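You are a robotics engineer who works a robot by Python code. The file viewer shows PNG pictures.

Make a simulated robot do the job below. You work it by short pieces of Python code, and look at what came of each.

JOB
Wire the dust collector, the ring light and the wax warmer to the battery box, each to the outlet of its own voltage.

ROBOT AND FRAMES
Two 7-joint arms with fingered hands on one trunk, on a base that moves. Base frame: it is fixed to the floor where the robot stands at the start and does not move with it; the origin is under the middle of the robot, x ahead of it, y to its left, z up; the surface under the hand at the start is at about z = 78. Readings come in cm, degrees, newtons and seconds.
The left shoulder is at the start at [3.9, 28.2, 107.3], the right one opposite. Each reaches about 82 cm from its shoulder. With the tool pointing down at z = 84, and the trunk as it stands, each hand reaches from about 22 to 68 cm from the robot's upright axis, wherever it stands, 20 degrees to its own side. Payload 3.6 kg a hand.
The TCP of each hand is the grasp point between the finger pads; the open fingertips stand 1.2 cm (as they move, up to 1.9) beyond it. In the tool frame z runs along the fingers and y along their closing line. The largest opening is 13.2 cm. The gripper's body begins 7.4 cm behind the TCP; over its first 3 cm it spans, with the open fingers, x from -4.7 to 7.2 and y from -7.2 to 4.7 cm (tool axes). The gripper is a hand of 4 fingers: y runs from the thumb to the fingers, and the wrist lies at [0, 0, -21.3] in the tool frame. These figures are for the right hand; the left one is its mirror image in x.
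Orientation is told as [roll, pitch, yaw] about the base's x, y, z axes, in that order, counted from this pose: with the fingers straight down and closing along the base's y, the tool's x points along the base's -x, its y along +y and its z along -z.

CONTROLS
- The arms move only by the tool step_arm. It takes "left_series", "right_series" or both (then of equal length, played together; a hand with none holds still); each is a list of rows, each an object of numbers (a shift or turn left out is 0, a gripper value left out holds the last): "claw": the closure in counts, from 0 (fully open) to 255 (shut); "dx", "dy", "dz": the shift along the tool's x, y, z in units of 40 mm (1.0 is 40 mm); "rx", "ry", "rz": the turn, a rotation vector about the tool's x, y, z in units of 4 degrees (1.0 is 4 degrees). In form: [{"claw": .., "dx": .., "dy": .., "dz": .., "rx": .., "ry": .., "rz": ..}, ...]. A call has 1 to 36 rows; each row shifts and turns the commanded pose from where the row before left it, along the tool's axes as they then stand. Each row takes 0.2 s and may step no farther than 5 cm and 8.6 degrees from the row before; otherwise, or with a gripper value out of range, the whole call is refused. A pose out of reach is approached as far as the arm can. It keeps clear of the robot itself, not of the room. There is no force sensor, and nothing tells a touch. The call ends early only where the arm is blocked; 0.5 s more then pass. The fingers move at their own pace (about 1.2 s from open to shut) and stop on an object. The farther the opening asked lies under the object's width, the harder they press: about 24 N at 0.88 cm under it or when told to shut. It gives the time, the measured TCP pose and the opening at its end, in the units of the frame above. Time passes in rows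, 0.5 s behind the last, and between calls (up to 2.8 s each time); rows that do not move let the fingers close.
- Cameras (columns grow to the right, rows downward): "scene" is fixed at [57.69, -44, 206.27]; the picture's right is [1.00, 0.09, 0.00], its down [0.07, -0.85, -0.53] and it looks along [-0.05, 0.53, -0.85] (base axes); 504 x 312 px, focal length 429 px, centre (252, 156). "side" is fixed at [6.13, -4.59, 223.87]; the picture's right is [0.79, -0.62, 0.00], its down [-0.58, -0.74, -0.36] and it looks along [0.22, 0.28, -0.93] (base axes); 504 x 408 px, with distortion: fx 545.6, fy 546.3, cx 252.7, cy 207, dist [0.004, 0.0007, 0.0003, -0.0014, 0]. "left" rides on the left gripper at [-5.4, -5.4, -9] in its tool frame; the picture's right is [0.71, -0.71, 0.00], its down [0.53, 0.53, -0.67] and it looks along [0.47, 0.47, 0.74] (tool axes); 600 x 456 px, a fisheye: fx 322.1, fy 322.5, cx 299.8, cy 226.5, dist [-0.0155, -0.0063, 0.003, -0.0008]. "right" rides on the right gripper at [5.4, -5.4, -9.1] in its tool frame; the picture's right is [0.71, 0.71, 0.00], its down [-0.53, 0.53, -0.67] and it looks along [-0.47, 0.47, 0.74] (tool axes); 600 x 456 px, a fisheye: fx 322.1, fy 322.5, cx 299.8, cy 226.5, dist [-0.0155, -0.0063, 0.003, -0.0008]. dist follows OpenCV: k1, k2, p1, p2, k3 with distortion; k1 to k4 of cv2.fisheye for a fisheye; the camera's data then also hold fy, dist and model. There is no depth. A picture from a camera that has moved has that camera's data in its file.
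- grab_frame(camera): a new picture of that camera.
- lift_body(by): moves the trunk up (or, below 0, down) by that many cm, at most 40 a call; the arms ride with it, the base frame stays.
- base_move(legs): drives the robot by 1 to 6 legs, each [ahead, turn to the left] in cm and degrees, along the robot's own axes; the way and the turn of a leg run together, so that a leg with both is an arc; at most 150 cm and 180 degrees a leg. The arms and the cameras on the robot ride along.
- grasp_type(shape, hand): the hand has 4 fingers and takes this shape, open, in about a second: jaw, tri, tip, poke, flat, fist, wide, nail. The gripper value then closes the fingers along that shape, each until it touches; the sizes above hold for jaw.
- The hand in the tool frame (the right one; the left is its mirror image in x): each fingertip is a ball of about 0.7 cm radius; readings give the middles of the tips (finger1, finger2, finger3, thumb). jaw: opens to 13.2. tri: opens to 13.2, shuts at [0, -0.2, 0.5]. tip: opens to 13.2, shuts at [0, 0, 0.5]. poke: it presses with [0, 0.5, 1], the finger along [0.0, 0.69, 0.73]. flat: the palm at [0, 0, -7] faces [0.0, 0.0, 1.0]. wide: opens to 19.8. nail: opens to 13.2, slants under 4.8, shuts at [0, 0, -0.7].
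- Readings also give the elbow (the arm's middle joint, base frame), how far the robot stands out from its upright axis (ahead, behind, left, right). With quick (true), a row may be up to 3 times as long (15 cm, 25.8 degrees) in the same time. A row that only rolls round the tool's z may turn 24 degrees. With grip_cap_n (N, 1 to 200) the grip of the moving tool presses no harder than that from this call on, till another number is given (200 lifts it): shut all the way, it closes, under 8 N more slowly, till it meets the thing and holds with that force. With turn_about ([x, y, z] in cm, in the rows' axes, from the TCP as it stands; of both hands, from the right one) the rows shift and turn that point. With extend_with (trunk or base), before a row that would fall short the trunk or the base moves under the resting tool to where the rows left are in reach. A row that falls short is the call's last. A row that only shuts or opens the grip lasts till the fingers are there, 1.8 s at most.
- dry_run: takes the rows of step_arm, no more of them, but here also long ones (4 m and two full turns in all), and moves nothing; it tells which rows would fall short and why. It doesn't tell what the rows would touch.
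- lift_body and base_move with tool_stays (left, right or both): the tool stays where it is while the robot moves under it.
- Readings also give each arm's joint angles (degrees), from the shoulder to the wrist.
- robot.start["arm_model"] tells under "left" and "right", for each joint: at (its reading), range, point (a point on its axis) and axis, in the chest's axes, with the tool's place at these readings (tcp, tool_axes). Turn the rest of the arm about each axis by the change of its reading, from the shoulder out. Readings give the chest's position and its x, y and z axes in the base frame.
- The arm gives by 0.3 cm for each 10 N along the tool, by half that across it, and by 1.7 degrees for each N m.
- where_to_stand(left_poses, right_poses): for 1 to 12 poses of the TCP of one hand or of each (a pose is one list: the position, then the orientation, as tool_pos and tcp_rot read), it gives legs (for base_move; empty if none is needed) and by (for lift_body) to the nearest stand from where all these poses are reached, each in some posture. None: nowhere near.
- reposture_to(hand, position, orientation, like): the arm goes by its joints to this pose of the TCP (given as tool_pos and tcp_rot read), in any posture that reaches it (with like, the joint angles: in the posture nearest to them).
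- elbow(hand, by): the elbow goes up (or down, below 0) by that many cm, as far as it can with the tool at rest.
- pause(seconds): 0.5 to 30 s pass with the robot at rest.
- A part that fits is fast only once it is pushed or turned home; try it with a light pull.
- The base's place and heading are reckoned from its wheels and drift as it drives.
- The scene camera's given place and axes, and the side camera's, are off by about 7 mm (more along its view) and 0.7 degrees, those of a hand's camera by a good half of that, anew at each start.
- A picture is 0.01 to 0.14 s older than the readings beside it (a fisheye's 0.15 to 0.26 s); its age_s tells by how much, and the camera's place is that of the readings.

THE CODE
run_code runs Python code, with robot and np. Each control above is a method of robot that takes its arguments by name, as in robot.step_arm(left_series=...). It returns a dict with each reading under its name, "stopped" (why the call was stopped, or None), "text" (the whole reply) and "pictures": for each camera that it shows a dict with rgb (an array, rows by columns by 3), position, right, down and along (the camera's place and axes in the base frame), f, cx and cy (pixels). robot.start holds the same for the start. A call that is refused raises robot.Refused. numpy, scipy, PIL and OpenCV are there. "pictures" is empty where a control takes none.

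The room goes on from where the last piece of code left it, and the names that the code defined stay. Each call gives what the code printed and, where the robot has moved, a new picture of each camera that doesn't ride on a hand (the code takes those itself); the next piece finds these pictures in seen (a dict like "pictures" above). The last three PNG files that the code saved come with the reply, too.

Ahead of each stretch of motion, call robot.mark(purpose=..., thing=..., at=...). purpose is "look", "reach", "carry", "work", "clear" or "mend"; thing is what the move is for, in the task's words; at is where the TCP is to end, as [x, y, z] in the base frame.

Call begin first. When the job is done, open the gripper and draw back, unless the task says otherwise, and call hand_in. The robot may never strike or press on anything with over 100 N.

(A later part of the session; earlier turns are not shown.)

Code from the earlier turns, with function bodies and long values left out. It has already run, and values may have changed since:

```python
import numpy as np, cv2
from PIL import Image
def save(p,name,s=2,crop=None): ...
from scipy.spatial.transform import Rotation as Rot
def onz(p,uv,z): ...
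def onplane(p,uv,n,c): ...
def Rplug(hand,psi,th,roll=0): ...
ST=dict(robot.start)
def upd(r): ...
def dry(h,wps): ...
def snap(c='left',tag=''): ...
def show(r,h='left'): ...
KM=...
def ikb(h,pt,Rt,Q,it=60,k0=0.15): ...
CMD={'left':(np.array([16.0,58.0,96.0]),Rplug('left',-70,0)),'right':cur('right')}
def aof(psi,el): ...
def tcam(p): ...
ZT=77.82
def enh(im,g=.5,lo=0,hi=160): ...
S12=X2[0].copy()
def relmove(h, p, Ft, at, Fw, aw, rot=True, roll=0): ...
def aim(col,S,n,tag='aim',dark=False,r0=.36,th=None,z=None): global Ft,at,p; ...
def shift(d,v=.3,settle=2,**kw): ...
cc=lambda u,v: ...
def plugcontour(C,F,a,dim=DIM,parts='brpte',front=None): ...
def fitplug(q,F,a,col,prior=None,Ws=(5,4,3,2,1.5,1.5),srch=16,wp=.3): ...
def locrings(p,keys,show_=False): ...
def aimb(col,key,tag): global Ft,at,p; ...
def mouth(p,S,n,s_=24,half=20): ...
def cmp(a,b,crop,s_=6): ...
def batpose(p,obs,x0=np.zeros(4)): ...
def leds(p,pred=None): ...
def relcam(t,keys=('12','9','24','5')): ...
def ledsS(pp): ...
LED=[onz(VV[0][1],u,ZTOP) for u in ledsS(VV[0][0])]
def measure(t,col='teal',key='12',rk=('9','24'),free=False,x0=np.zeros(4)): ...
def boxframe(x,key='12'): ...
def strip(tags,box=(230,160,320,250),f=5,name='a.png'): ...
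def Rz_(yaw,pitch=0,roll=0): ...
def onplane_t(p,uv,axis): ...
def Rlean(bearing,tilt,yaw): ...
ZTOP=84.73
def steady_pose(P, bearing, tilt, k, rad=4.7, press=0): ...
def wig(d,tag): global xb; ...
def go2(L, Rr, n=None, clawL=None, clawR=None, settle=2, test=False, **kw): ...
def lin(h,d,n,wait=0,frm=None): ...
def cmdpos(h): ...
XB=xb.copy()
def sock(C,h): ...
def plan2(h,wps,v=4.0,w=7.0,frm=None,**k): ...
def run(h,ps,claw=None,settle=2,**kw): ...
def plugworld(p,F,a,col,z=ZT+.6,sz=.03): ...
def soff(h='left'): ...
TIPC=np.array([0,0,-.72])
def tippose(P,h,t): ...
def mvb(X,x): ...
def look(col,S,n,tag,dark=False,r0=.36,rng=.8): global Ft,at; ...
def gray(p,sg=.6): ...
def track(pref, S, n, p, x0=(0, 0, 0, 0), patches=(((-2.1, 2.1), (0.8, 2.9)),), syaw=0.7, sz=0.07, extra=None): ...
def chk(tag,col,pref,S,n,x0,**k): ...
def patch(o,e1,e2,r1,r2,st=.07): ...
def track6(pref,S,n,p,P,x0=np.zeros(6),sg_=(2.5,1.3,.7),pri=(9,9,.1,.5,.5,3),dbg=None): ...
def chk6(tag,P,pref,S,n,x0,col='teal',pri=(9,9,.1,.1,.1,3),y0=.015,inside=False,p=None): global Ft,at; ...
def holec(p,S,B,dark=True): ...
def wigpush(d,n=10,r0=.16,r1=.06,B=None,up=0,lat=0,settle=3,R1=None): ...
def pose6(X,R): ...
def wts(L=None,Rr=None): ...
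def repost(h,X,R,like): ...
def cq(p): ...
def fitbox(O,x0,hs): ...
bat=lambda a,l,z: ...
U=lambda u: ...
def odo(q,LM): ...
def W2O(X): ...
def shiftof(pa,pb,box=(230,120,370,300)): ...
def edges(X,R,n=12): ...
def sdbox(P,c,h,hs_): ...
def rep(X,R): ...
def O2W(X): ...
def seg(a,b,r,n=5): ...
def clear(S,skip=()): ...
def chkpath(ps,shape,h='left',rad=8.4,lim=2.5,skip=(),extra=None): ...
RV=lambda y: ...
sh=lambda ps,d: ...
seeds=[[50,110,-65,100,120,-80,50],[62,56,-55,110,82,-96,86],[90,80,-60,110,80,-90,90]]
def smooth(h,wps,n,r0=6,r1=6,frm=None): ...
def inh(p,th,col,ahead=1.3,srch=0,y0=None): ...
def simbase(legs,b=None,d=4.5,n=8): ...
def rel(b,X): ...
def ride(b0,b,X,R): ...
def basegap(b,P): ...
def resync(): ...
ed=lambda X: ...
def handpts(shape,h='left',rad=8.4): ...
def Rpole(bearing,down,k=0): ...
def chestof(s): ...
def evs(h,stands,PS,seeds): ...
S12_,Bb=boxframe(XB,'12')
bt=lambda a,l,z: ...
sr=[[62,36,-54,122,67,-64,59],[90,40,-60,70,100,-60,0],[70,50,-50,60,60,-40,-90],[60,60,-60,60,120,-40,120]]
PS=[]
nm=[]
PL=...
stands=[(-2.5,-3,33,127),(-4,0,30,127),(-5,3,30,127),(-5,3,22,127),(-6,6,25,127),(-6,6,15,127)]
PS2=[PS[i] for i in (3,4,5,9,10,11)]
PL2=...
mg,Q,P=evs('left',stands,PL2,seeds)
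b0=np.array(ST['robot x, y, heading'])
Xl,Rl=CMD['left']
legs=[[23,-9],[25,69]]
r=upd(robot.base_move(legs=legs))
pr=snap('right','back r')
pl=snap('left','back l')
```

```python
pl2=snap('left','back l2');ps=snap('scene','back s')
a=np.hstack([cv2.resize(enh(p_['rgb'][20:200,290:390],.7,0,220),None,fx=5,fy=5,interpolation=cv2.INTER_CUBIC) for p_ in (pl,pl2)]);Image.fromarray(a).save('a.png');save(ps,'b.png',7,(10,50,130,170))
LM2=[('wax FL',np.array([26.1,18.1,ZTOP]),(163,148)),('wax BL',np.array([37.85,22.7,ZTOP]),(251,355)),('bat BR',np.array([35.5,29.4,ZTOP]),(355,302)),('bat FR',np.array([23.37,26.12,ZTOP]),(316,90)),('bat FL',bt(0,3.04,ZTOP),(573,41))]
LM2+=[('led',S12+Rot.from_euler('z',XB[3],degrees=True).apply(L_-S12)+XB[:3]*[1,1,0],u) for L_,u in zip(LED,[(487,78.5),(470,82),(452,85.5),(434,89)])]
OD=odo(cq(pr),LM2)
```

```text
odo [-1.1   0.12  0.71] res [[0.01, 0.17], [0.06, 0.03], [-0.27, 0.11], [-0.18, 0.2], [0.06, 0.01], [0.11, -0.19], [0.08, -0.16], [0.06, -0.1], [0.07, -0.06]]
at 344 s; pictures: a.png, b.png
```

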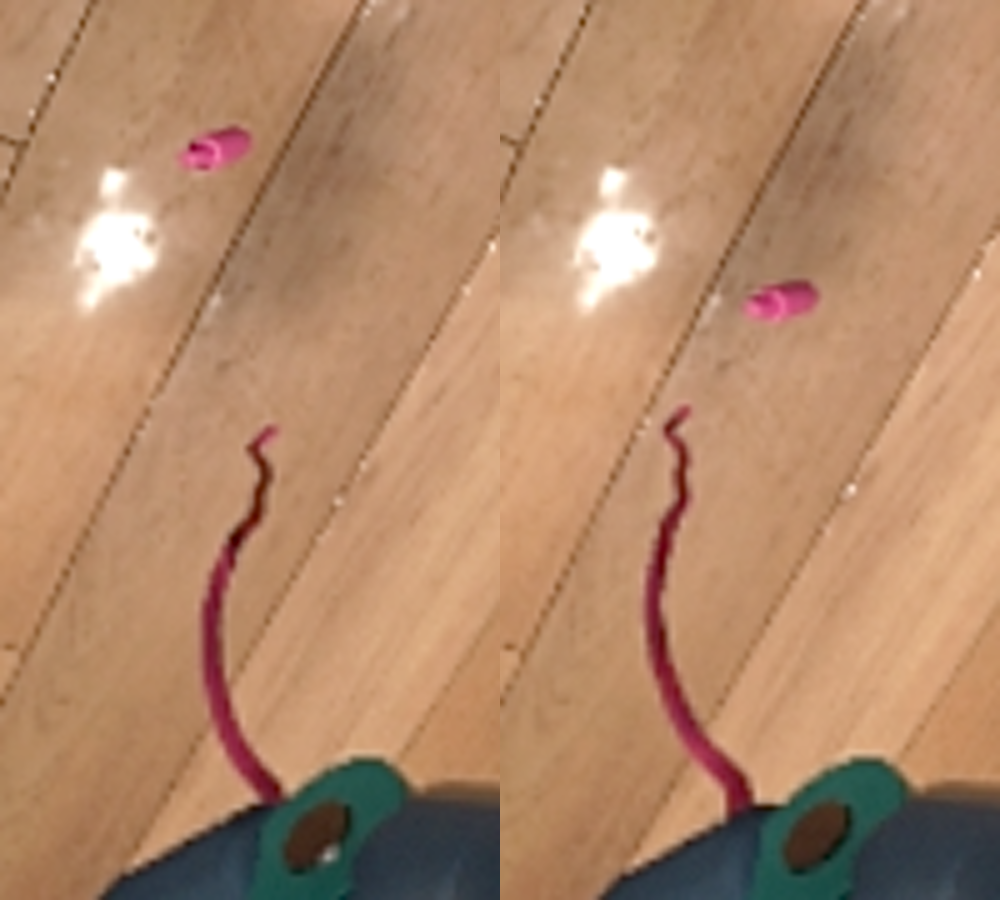

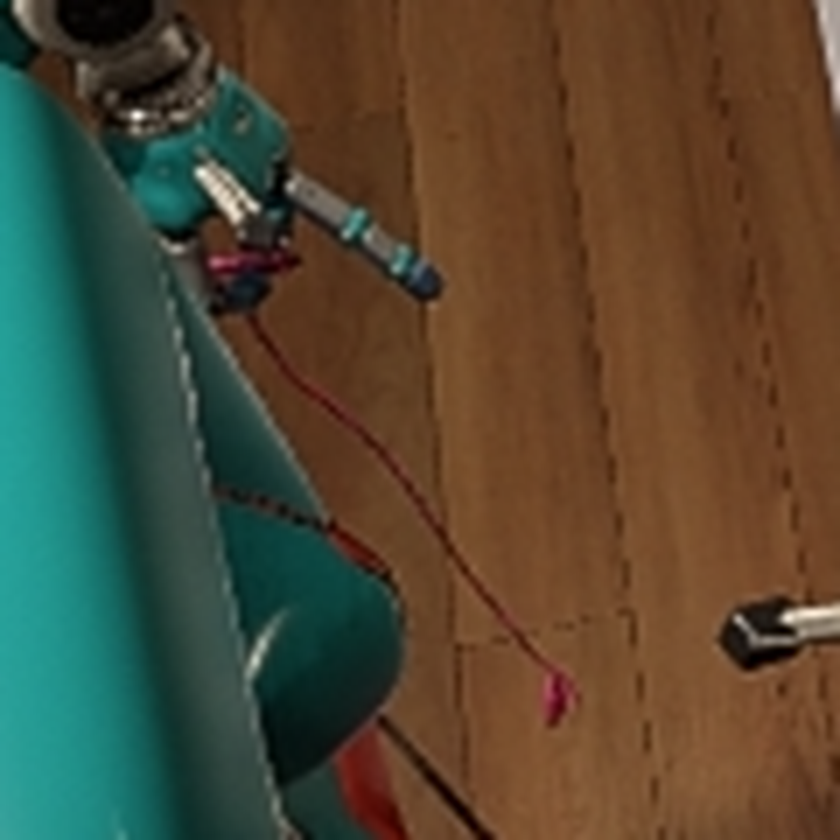

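```python
X0,R0=CMD['left'];Tw=W2O([12,91,0]);Ew=W2O([4.9,62.5,0]);Dv=(Ew-Tw)/np.linalg.norm(Ew-Tw);ho=.8*aof(62,0);print(Tw,Ew,Dv)
W1=[(np.array([-20,62,104.]),Rplug('left',25,35)),(np.array([-14,78,125.]),Rplug('left',52,60)),(np.array([-4,88,134.5]),Rplug('left',60,68)),(Tw+ho-1.5*Dv+[0,0,134],Rplug('left',60,70))]
A=smooth('left',W1,34,5,9)
Bp=smooth('left',[(Tw+ho+1.5*Dv+[0,0,130.2],Rplug('left',60,70)),(Tw+ho+7*Dv+[0,0,126],Rplug('left',57,68)),(Tw+ho+20*Dv+[0,0,114],Rplug('left',45,64)),(Tw+ho+33*Dv+[0,0,101.5],Rplug('left',30,61))],26,3,3,frm=A[-1])
print([(round(ed(O2W(X)),1),round(X[2])) for X,_ in A[14:30:2]])
print(dry('left',A));print(dry('left',A[::3]+[A[-1]]+Bp[::2]+[Bp[-1]]))
print(max(np.linalg.norm(A[i+1][0]-A[i][0]) for i in range(33)),max(np.degrees(Rot.from_matrix(A[i+1][1].T@A[i][1]).magnitude()) for i in range(33)))
```

```text
[10.27 90.77  0.  ] [ 3.52 62.19  0.  ] [-0.23 -0.97  0.  ]
[(np.float64(-15.6), 117), (np.float64(-12.7), 122), (np.float64(-9.3), 126), (np.float64(-5.1), 130), (np.float64(-0.4), 133), (np.float64(5.0), 135), (np.float64(10.2), 135), (np.float64(14.3), 135)]
every row is in reach
left fingertips at the last pose, as now bent (base frame): [[12.4, 95.4, 141.6], [9.7, 92.9, 134.2], [9.5, 90.4, 126.0], [11.5, 91.8, 134.2]]
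every row is in reach
left fingertips at the last pose, as now bent (base frame): [[6.5, 61.4, 108.6], [1.9, 60.1, 101.8], [-0.6, 57.4, 94.0], [3.0, 58.2, 101.8]]
3.152607049270566 6.108842514827664
at 348 s; pictures: scene, side
```

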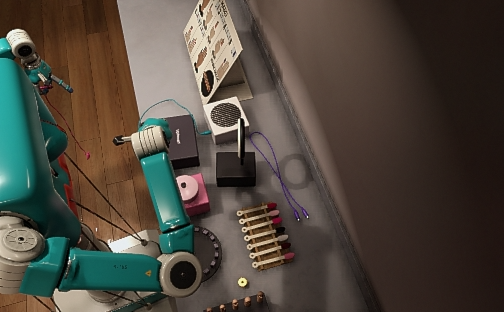

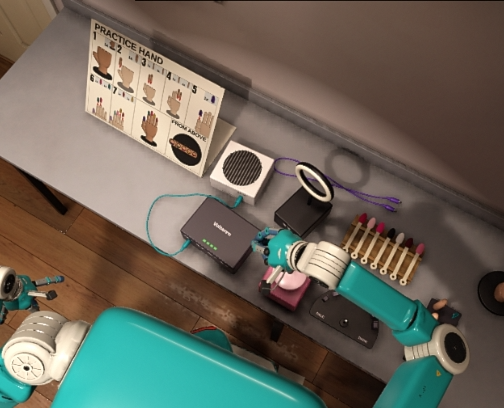

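```python
W1=[(np.array([-21,61,106.]),Rplug('left',25,35)),(np.array([-16,77,128.]),Rplug('left',52,60)),(np.array([-5,87.5,136.]),Rplug('left',60,68)),(Tw+ho-1.5*Dv+[0,0,134],Rplug('left',60,70))]
A=smooth('left',W1,35,5,9);t=dry('left',A);print(t);assert 'every row' in t
robot.mark(purpose='carry',thing='pink lead (laid out on the table)',at=[float(v) for v in Bp[-1][0]])
run('left',A,settle=0)
assert ST['left_grip_width']>.5
run('left',Bp,settle=2)
pl=snap('left','F laid');pd=snap('side','F laid d');ps=snap('scene','F laid s')
save(pl,'c.png',2);save(ps,'a.png',4,(40,0,300,230));save(pd,'b.png',4,(0,60,270,320))
```

```text
every row is in reach
left fingertips at the last pose, as now bent (base frame): [[12.4, 95.5, 141.7], [9.7, 92.9, 134.2], [9.5, 90.4, 126.0], [11.5, 91.9, 134.2]]
stopped: None | t 359.8 left [11.01, 92.84, 134.1] [0.5, -69.8, 59.7] w 0.99 q [-49.0, 135.2, 23.1, 58.2, 102.0, -15.5, 128.2] elbow [-15.74, 51.89, 143.26] chest [-2.88, 0.24, 126.74]
["left joints allow a turn about the tool's z of: [300.0, -80.0]"]
  lag [ 0.02 -0.1   0.1 ] [-0.09  0.25  0.17] tips [[-8.23, 0.04, 0.08], [0.05, 1.1, -0.8], [8.44, -0.02, 0.05], [-0.01, -1.01, -0.81]]
stopped: None | t 365.7 left [2.99, 59.31, 101.6] [-0.2, -61.1, 30.3] w 1.0 q [-44.1, 64.0, 14.9, 132.0, 17.2, -26.5, 139.3] elbow [-40.71, 42.66, 118.3] chest [-3.05, 0.18, 127.02]
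["left joints allow a turn about the tool's z of: [360.0, -140.0]"]
  lag [-0.07 -0.05  0.1 ] [-0.03 -0.14  0.12] tips [[-8.23, 0.04, 0.08], [0.05, 1.1, -0.8], [8.44, -0.02, 0.05], [-0.01, -1.01, -0.81]]
at 366 s; pictures: scene, side, c.png, a.png, b.png
```

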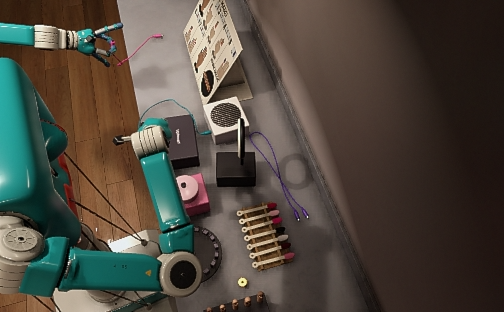

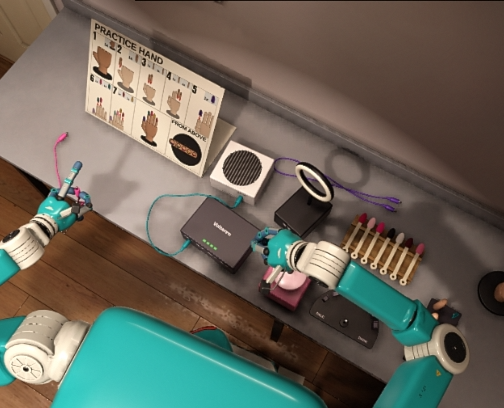

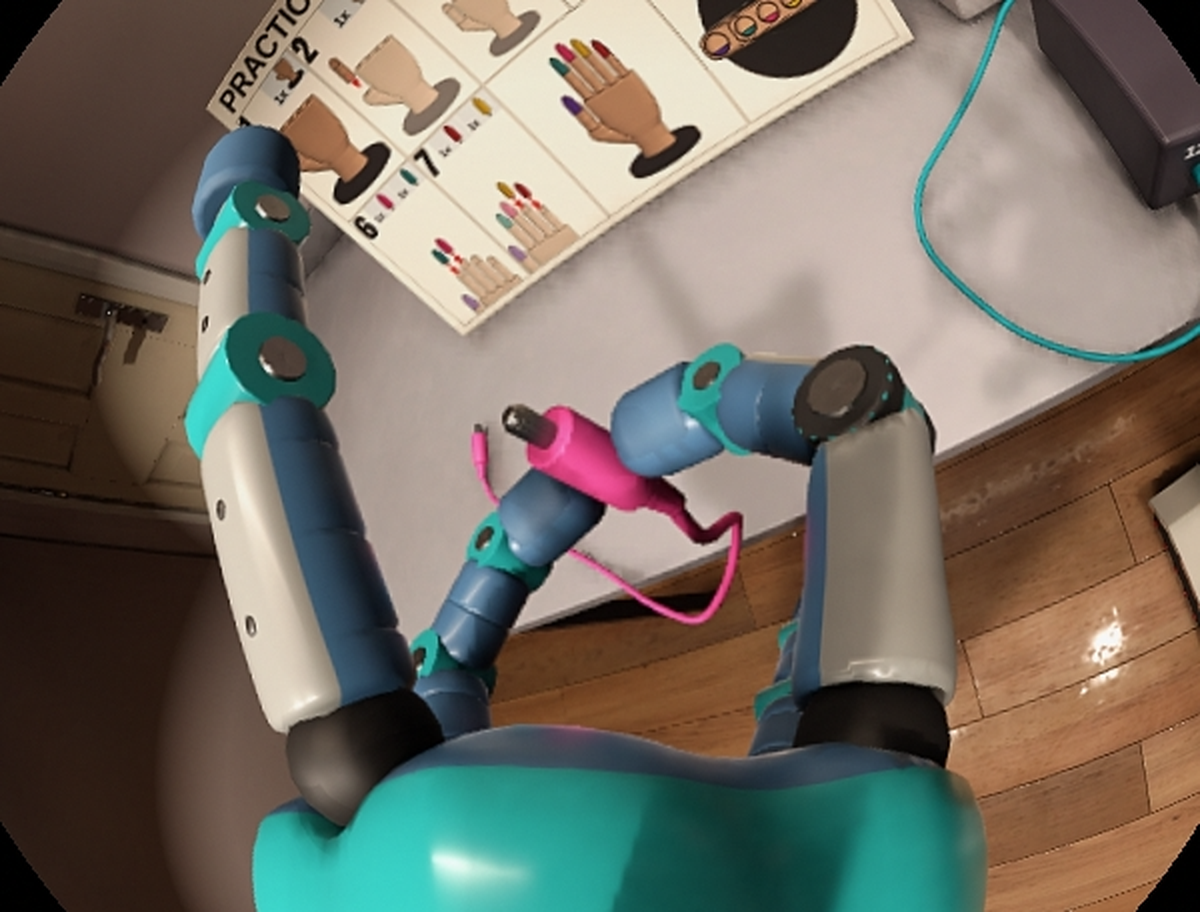

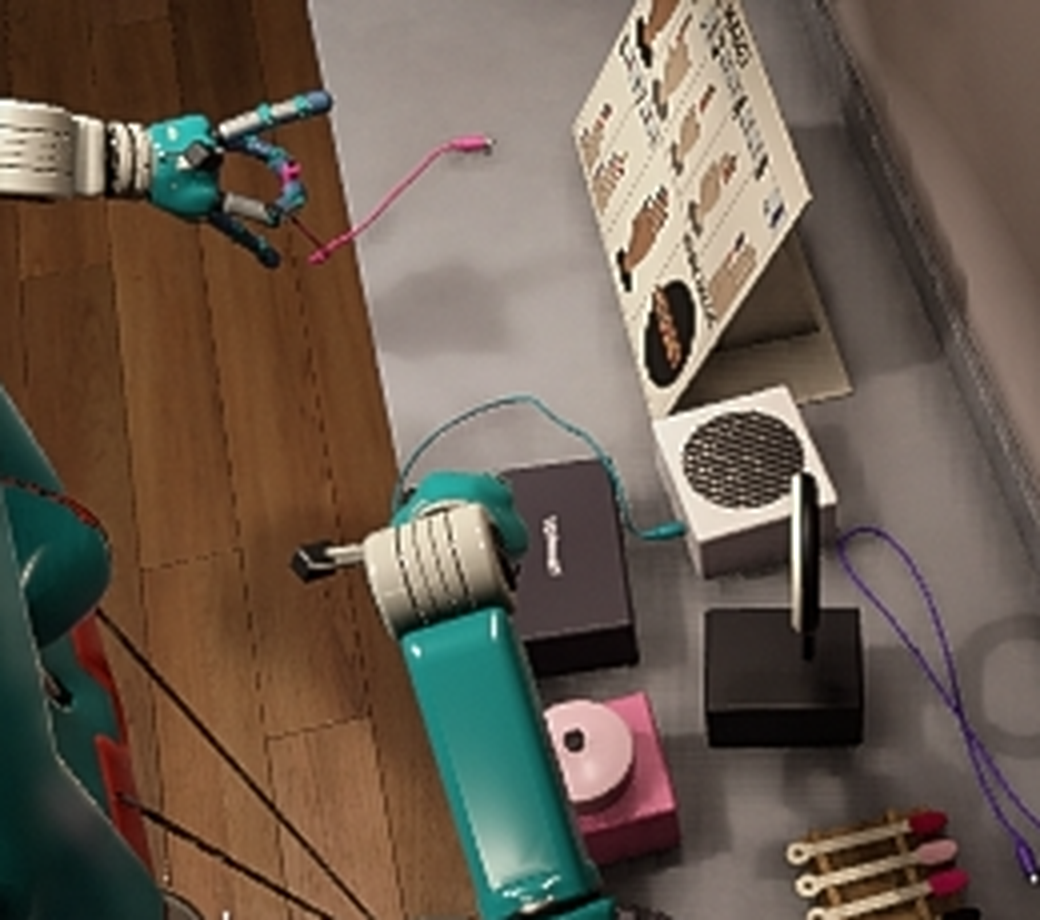

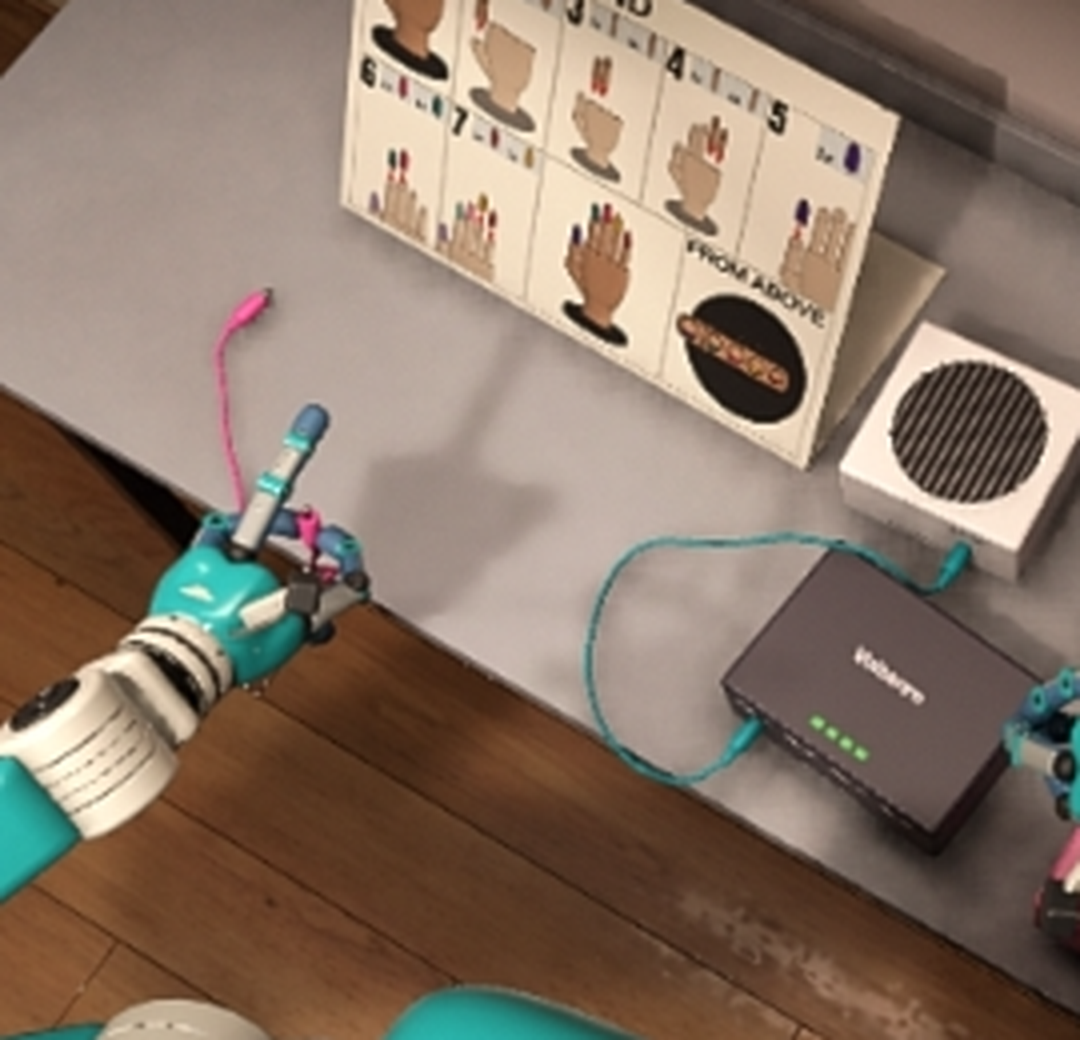

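```python
hS=15+OD[2];nS=aof(hS,0);Pst=W2O([9.5,58.2,78.8]);print(ed(O2W(Pst)))
W=[(W2O([10,58,98.5]),Rplug('left',27,60)),(W2O([15,56,94]),Rplug('left',22,59)),(W2O([13,53.5,89.5]),Rplug('left',18,59)),(W2O([6.5,53.5,86]),Rplug('left',hS,60)),tippose(Pst-6.2*nS+[0,-1,3],hS,61),tippose(Pst-5.6*nS+[0,0,1.0],hS,61)]
A=smooth('left',W,26,3,5);print(dry('left',A));chkpath(A,'nail',lim=4)
run('left',A[:13],settle=2)
pl=snap('left','F laid2');pd=snap('side','F laid2 d');ps=snap('scene','F laid2 s')
save(pl,'c.png',2);save(ps,'a.png',4,(40,0,300,230));save(pd,'b.png',4,(0,60,270,320))
```

```text
2.8314160000000013
every row is in reach
left fingertips at the last pose, as now bent (base frame): [[7.3, 57.8, 86.5], [2.4, 57.5, 79.8], [-0.6, 55.6, 72.0], [3.0, 55.5, 79.8]]
clear {'table': (1.83, 25)}
stopped: None | t 368.8 left [12.31, 53.7, 90.3] [0.1, -58.8, 18.8] w 1.0 q [-19.0, 55.5, -15.4, 118.9, 8.1, -25.1, 131.9] elbow [-32.74, 44.69, 109.22] chest [-2.76, 0.15, 126.81]
["left joints allow a turn about the tool's z of: [360.0, -130.0]"]
  lag [-0.17 -0.    0.04] [-0.02  0.21  0.1 ] tips [[-8.23, 0.04, 0.08], [0.05, 1.1, -0.8], [8.44, -0.02, 0.05], [-0.01, -1.01, -0.81]]
at 369 s; pictures: scene, side, c.png, a.png, b.png
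```

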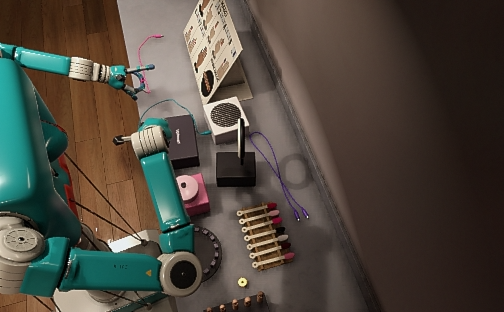

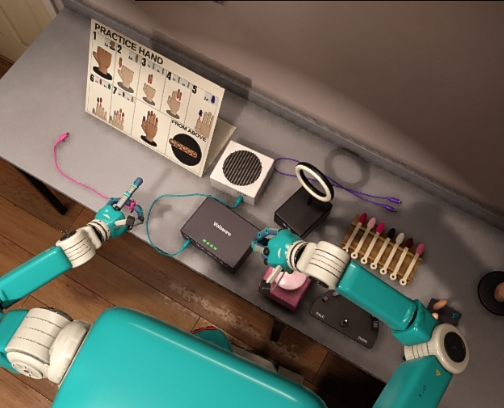

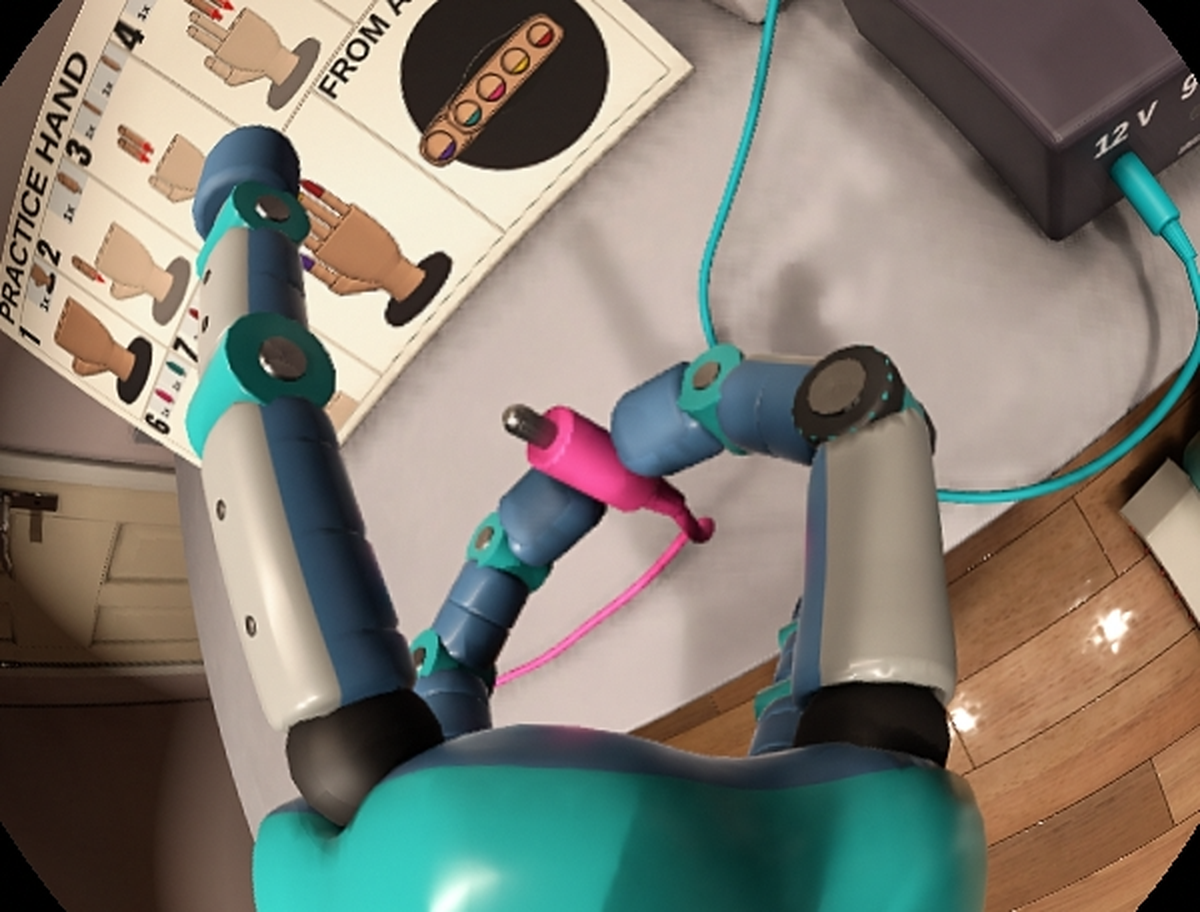

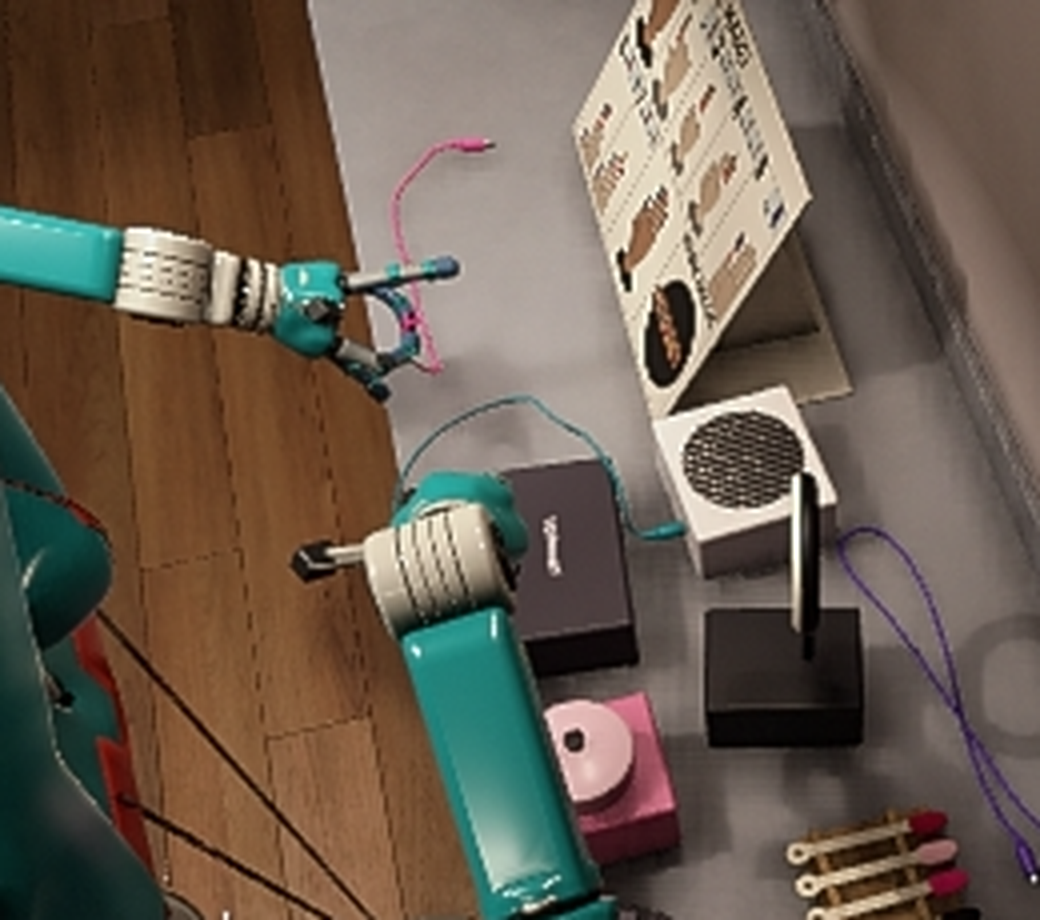

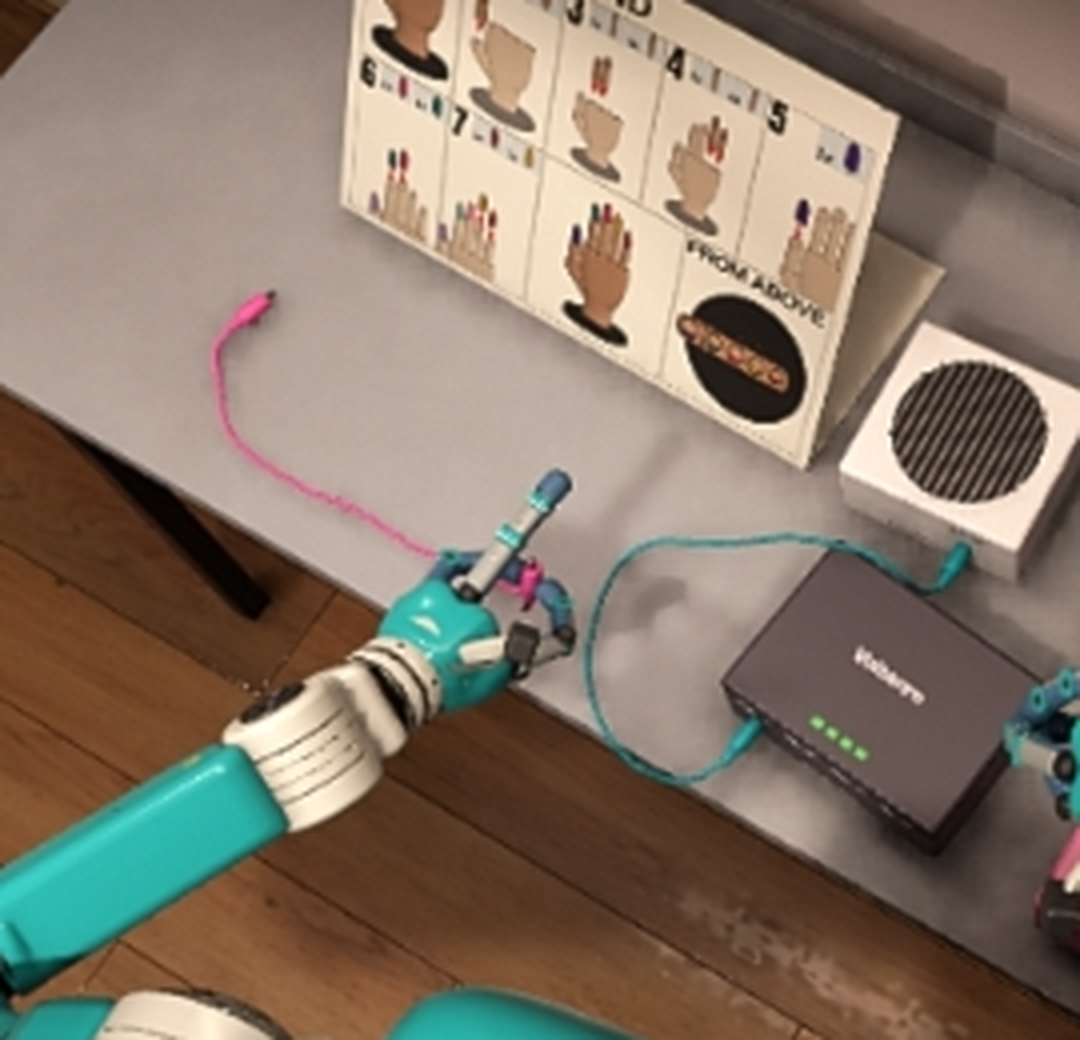

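```python
robot.mark(purpose='carry',thing='pink plug (to the table edge, to turn it in the pinch)',at=[float(v) for v in Pst])
run('left',A[13:],settle=3)
pl=snap('left','F wipe0');Ft,at,im=inh(pl,-12,'pink',1.55);Image.fromarray(im).save('b.png');save(pl,'c.png',2)
pd=snap('side','F wipe0 d');save(pd,'a.png',7,(30,130,180,260));print(pl['pose'][0]-CMD['left'][0] if 'pose' in pl else cq(pl) and pl['pose'][0]-CMD['left'][0])
```

```text
stopped: None | t 372.1 left [3.4, 56.8, 79.58] [0.3, -60.8, 15.8] w 1.0 q [-25.2, 51.1, -16.9, 93.7, 5.0, 6.7, 126.6] elbow [-34.91, 41.6, 107.99] chest [-2.79, 0.15, 126.81]
["left joints allow a turn about the tool's z of: [360.0, -100.0]"]
  lag [0.01 0.2  0.13] [0.09 0.23 0.35] tips [[-8.23, 0.04, 0.08], [0.05, 1.1, -0.8], [8.44, -0.02, 0.05], [-0.01, -1.01, -0.81]]
F wipe0 F [-1.45  0.03 -0.83] pitch -11.9 yaw 0.0 ahead 1.46 offset [-0.02 -0.01  0.12]
[-0.01  0.12  0.04]
at 372 s; pictures: scene, side, b.png, c.png, a.png
```

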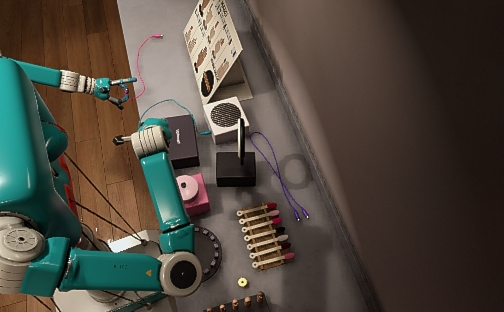

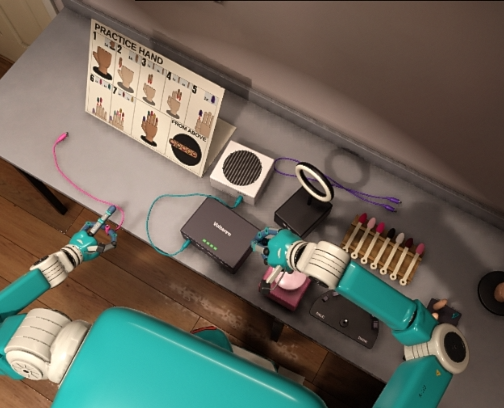

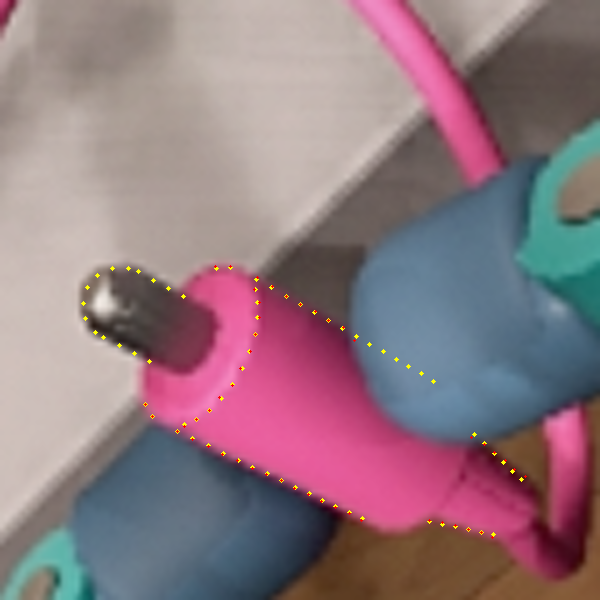

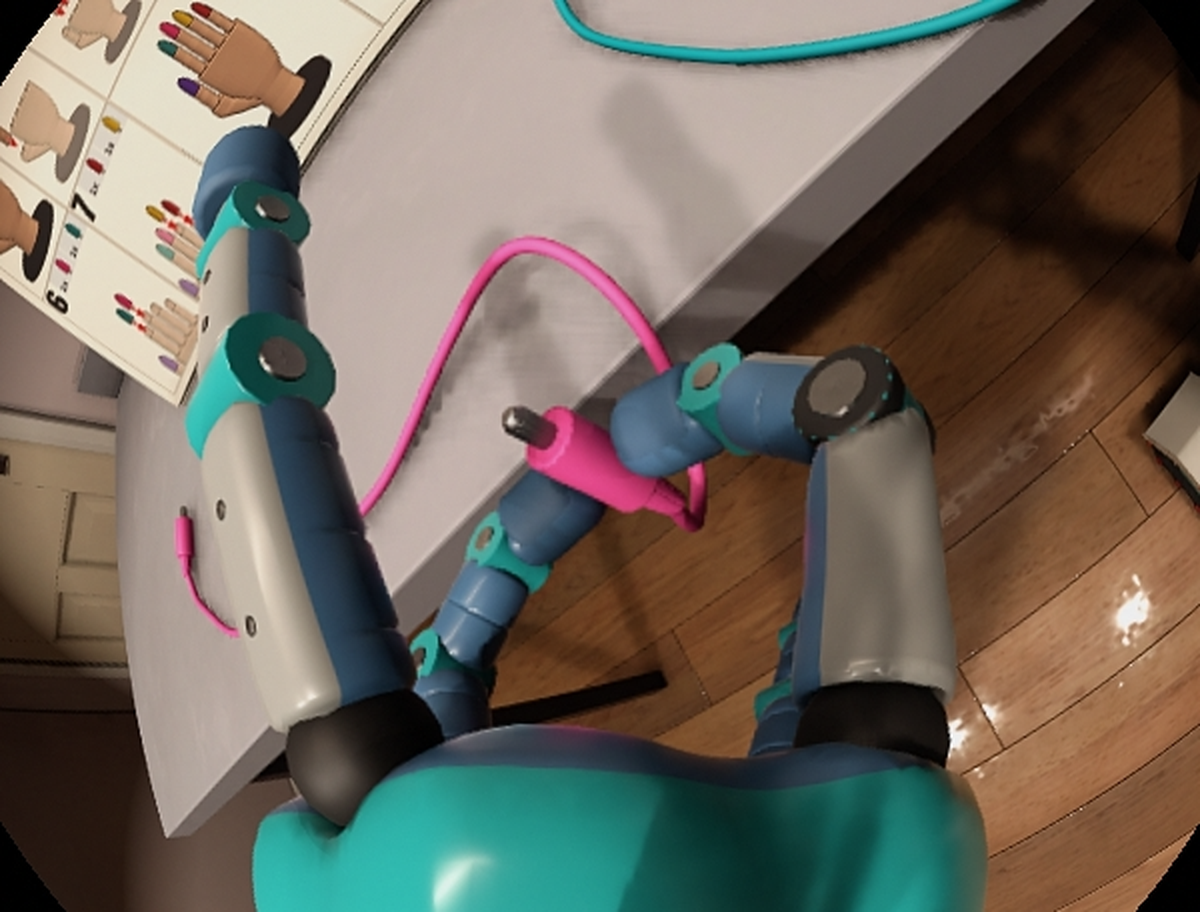

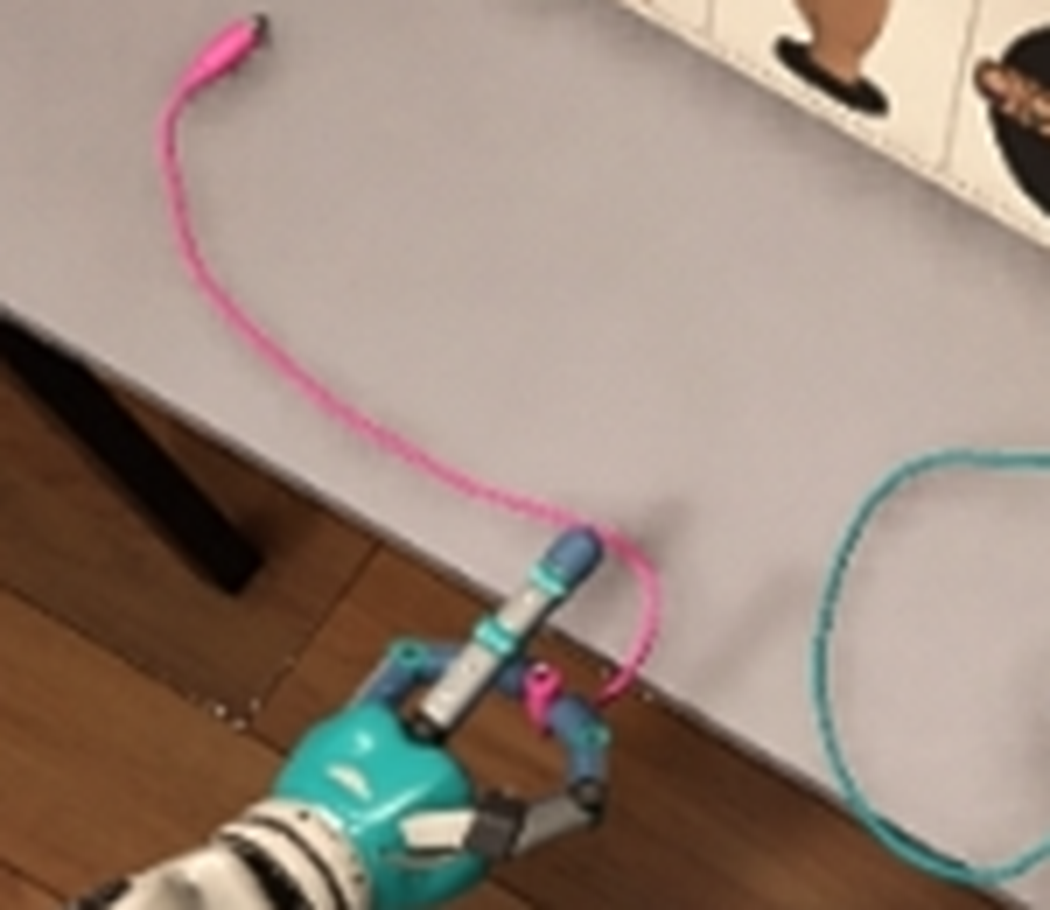

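```python
q=cq(pl);tp,tR=pl['pose'];tc=tp+tR@TIPC;lS=aof(hS+90,0)
f2=lambda X:[round(float((X-tc)@nS),2),round(float((X-tc)@lS),2)]
print('tip centre',tc)
print('edge',[f2(onz(q,U(u),ZT)) for u in ((400,590),(505,487),(600,385),(760,235),(950,50))])
print('slab bottom',[onplane(q,U(u),aof(21.3+OD[2],0),aof(21.3+OD[2],0)@onz(q,U((600,385)),ZT))[2].round(2) for u in ((900,185),(420,625))])
print('cord',[f2(onz(q,U(u),ZT+.3)) for u in ((365,510),(400,455),(440,360),(490,270),(530,245),(590,275),(650,345))])
print('teal',[f2(onz(q,U(u),ZT+.25)) for u in ((565,15),(620,45),(750,55),(900,35),(1000,5))])
```

```text
tip centre [ 2.78 56.55 79.85]
edge [[1.87, 9.89], [2.41, 4.32], [3.0, 0.54], [3.46, -4.49], [4.33, -10.66]]
slab bottom [np.float64(75.23), np.float64(75.25)]
cord [[4.92, 10.36], [5.52, 7.84], [7.12, 5.01], [8.28, 2.16], [7.82, 0.62], [5.49, -0.6], [2.8, -1.17]]
teal [[15.39, -4.09], [11.73, -4.76], [7.72, -7.12], [5.28, -10.04], [4.35, -12.4]]
at 372 s; pictures: none, as the robot has not moved
```

```python
off=np.array([0,.12,.06]);base=np.r_[tc[:2],0]
tp_=lambda a,l,z,t=61:tippose(base+a*nS+l*lS+[0,0,z]-off,hS,t)
ps=[tp_(*v) for v in ((.2,.6,79.75),(.6,1.7,79.5),(1.1,2.8,79.25),(1.7,3.4,79.1),(2.2,3.5,79.0),(2.6,3.5,79.0),(3.0,3.5,79.0),(3.35,3.5,79.0),(3.7,3.5,78.98))]
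chkpath(ps,'nail');robot.mark(purpose='work',thing='pink plug (turned in the pinch against the table edge)',at=[float(v) for v in tp_(4.9,3.5,78.85)[0]])
run('left',ps,settle=2)
pl=snap('left','F wipe1');save(pl,'c.png',2)
for th in (10,25): Ft,at,im=inh(pl,th,'pink',1.5)
Image.fromarray(im).save('b.png')
```

```text
clear {'table': (0.4, 8)}
stopped: None | t 374.4 left [6.12, 61.0, 78.62] [0.3, -60.8, 15.8] w 0.91 q [-15.3, 53.6, -22.7, 83.8, 7.3, 9.8, 129.4] elbow [-30.95, 44.67, 107.74] chest [-2.79, 0.14, 126.81]
["left joints allow a turn about the tool's z of: [360.0, -90.0]"]
  lag [0.12 0.03 0.05] [0.09 0.23 0.35] tips [[-8.23, 0.04, 0.08], [0.01, 0.89, -0.8], [8.44, -0.02, 0.05], [0.01, -0.93, -0.85]]
F wipe1 F [-1.33 -0.02 -0.07] pitch 30.9 yaw -0.0 ahead 1.44 offset [-0.09 -0.   -0.15]
F wipe1 F [-1.41 -0.02 -0.01] pitch 31.4 yaw 0.0 ahead 1.54 offset [-0.09 -0.   -0.15]
at 375 s; pictures: scene, side, c.png, b.png
```

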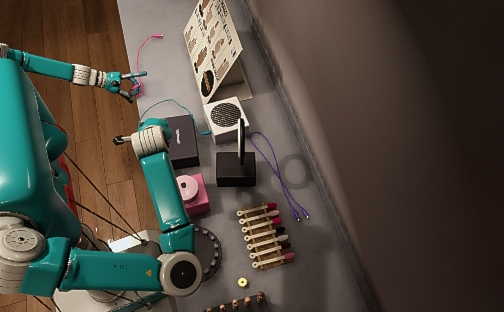

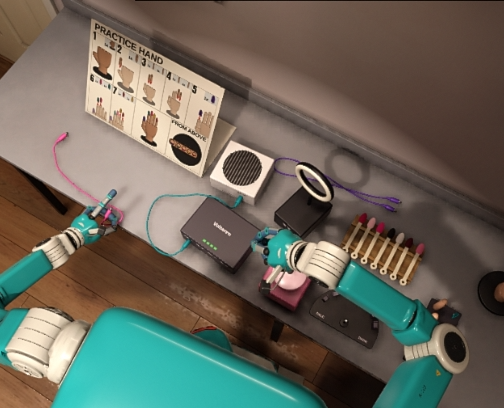

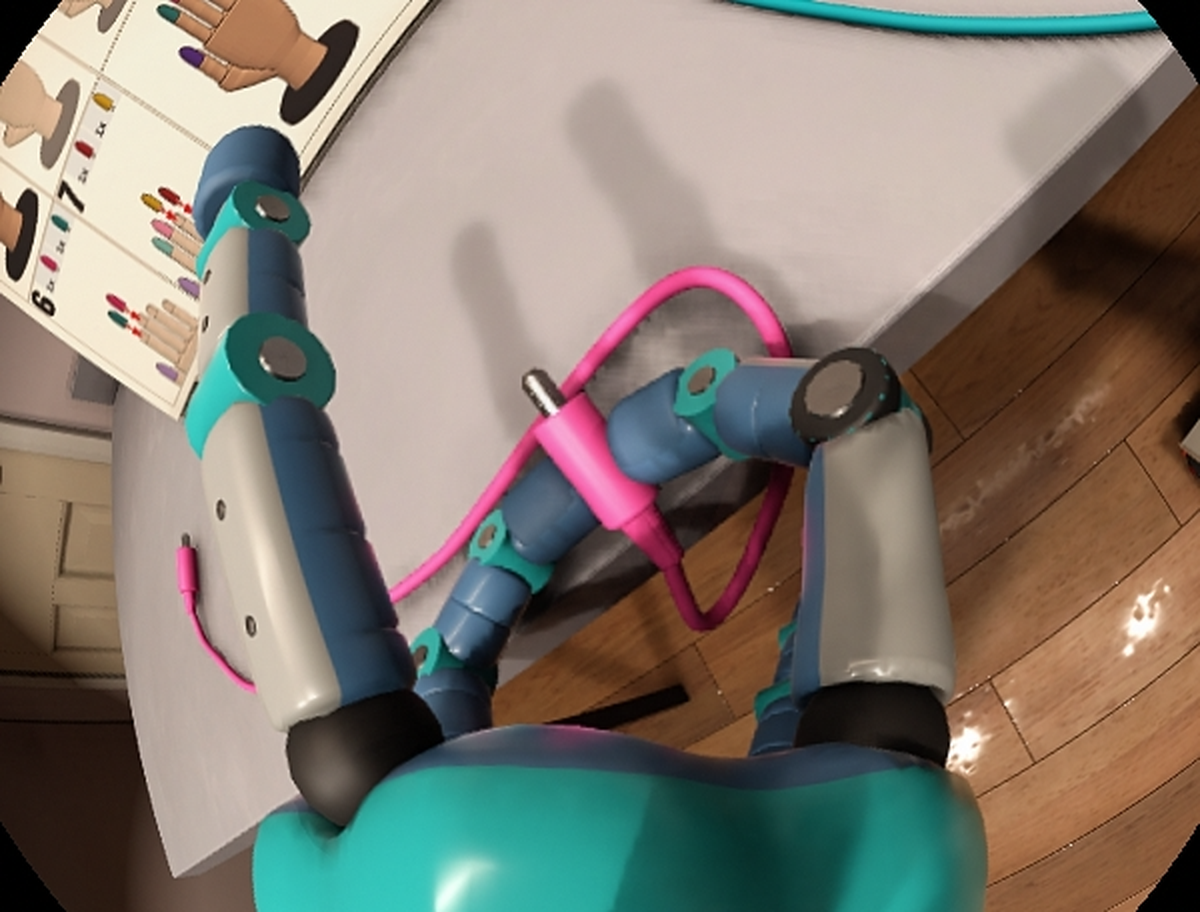

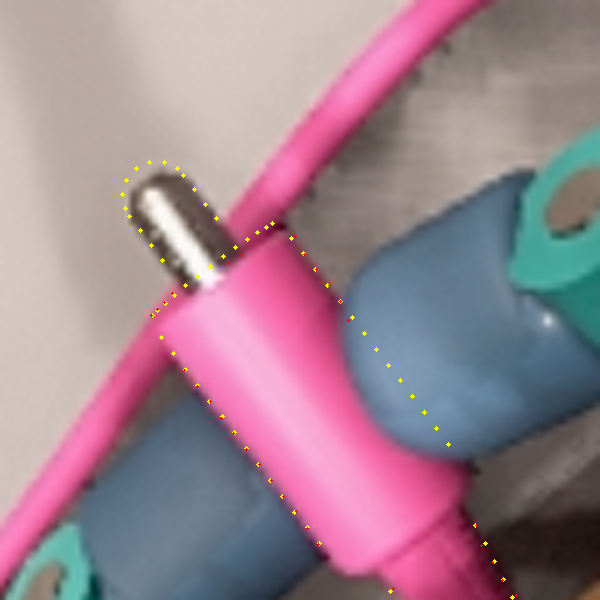

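```python
ps=[tp_(*v) for v in ((4.0,3.5,78.98),(4.3,3.5,78.97),(4.55,3.5,78.95),(4.8,3.5,78.92))]
run('left',ps,settle=2)
pl=snap('left','F wipe2');save(pl,'c.png',2)
Ft,at,im=inh(pl,42,'pink',1.45);Image.fromarray(im).save('b.png');cq(pl);print(pl['pose'][0]+pl['pose'][1]@TIPC)
strip(['B pivot','F wipe1','F wipe2'],(230,150,370,290),f=4)
```

```text
stopped: None | t 376.1 left [7.13, 61.27, 78.56] [0.3, -60.7, 15.6] w 0.79 q [-13.3, 53.5, -23.8, 82.9, 7.5, 9.3, 129.7] elbow [-30.07, 45.21, 107.79] chest [-2.78, 0.15, 126.81]
["left joints allow a turn about the tool's z of: [360.0, -90.0]"]
  lag [0.07 0.   0.05] [0.06 0.33 0.15] tips [[-8.5, -0.04, -0.21], [0.01, 0.89, -0.8], [8.83, 0.01, -0.33], [0.03, -1.02, -0.7]]
F wipe2 F [-1.21 -0.06  0.18] pitch 43.5 yaw 0.0 ahead 1.45 offset [-0.16  0.   -0.17]
[ 6.44 61.14 78.93]
at 376 s; pictures: scene, side, c.png, b.png, a.png
```

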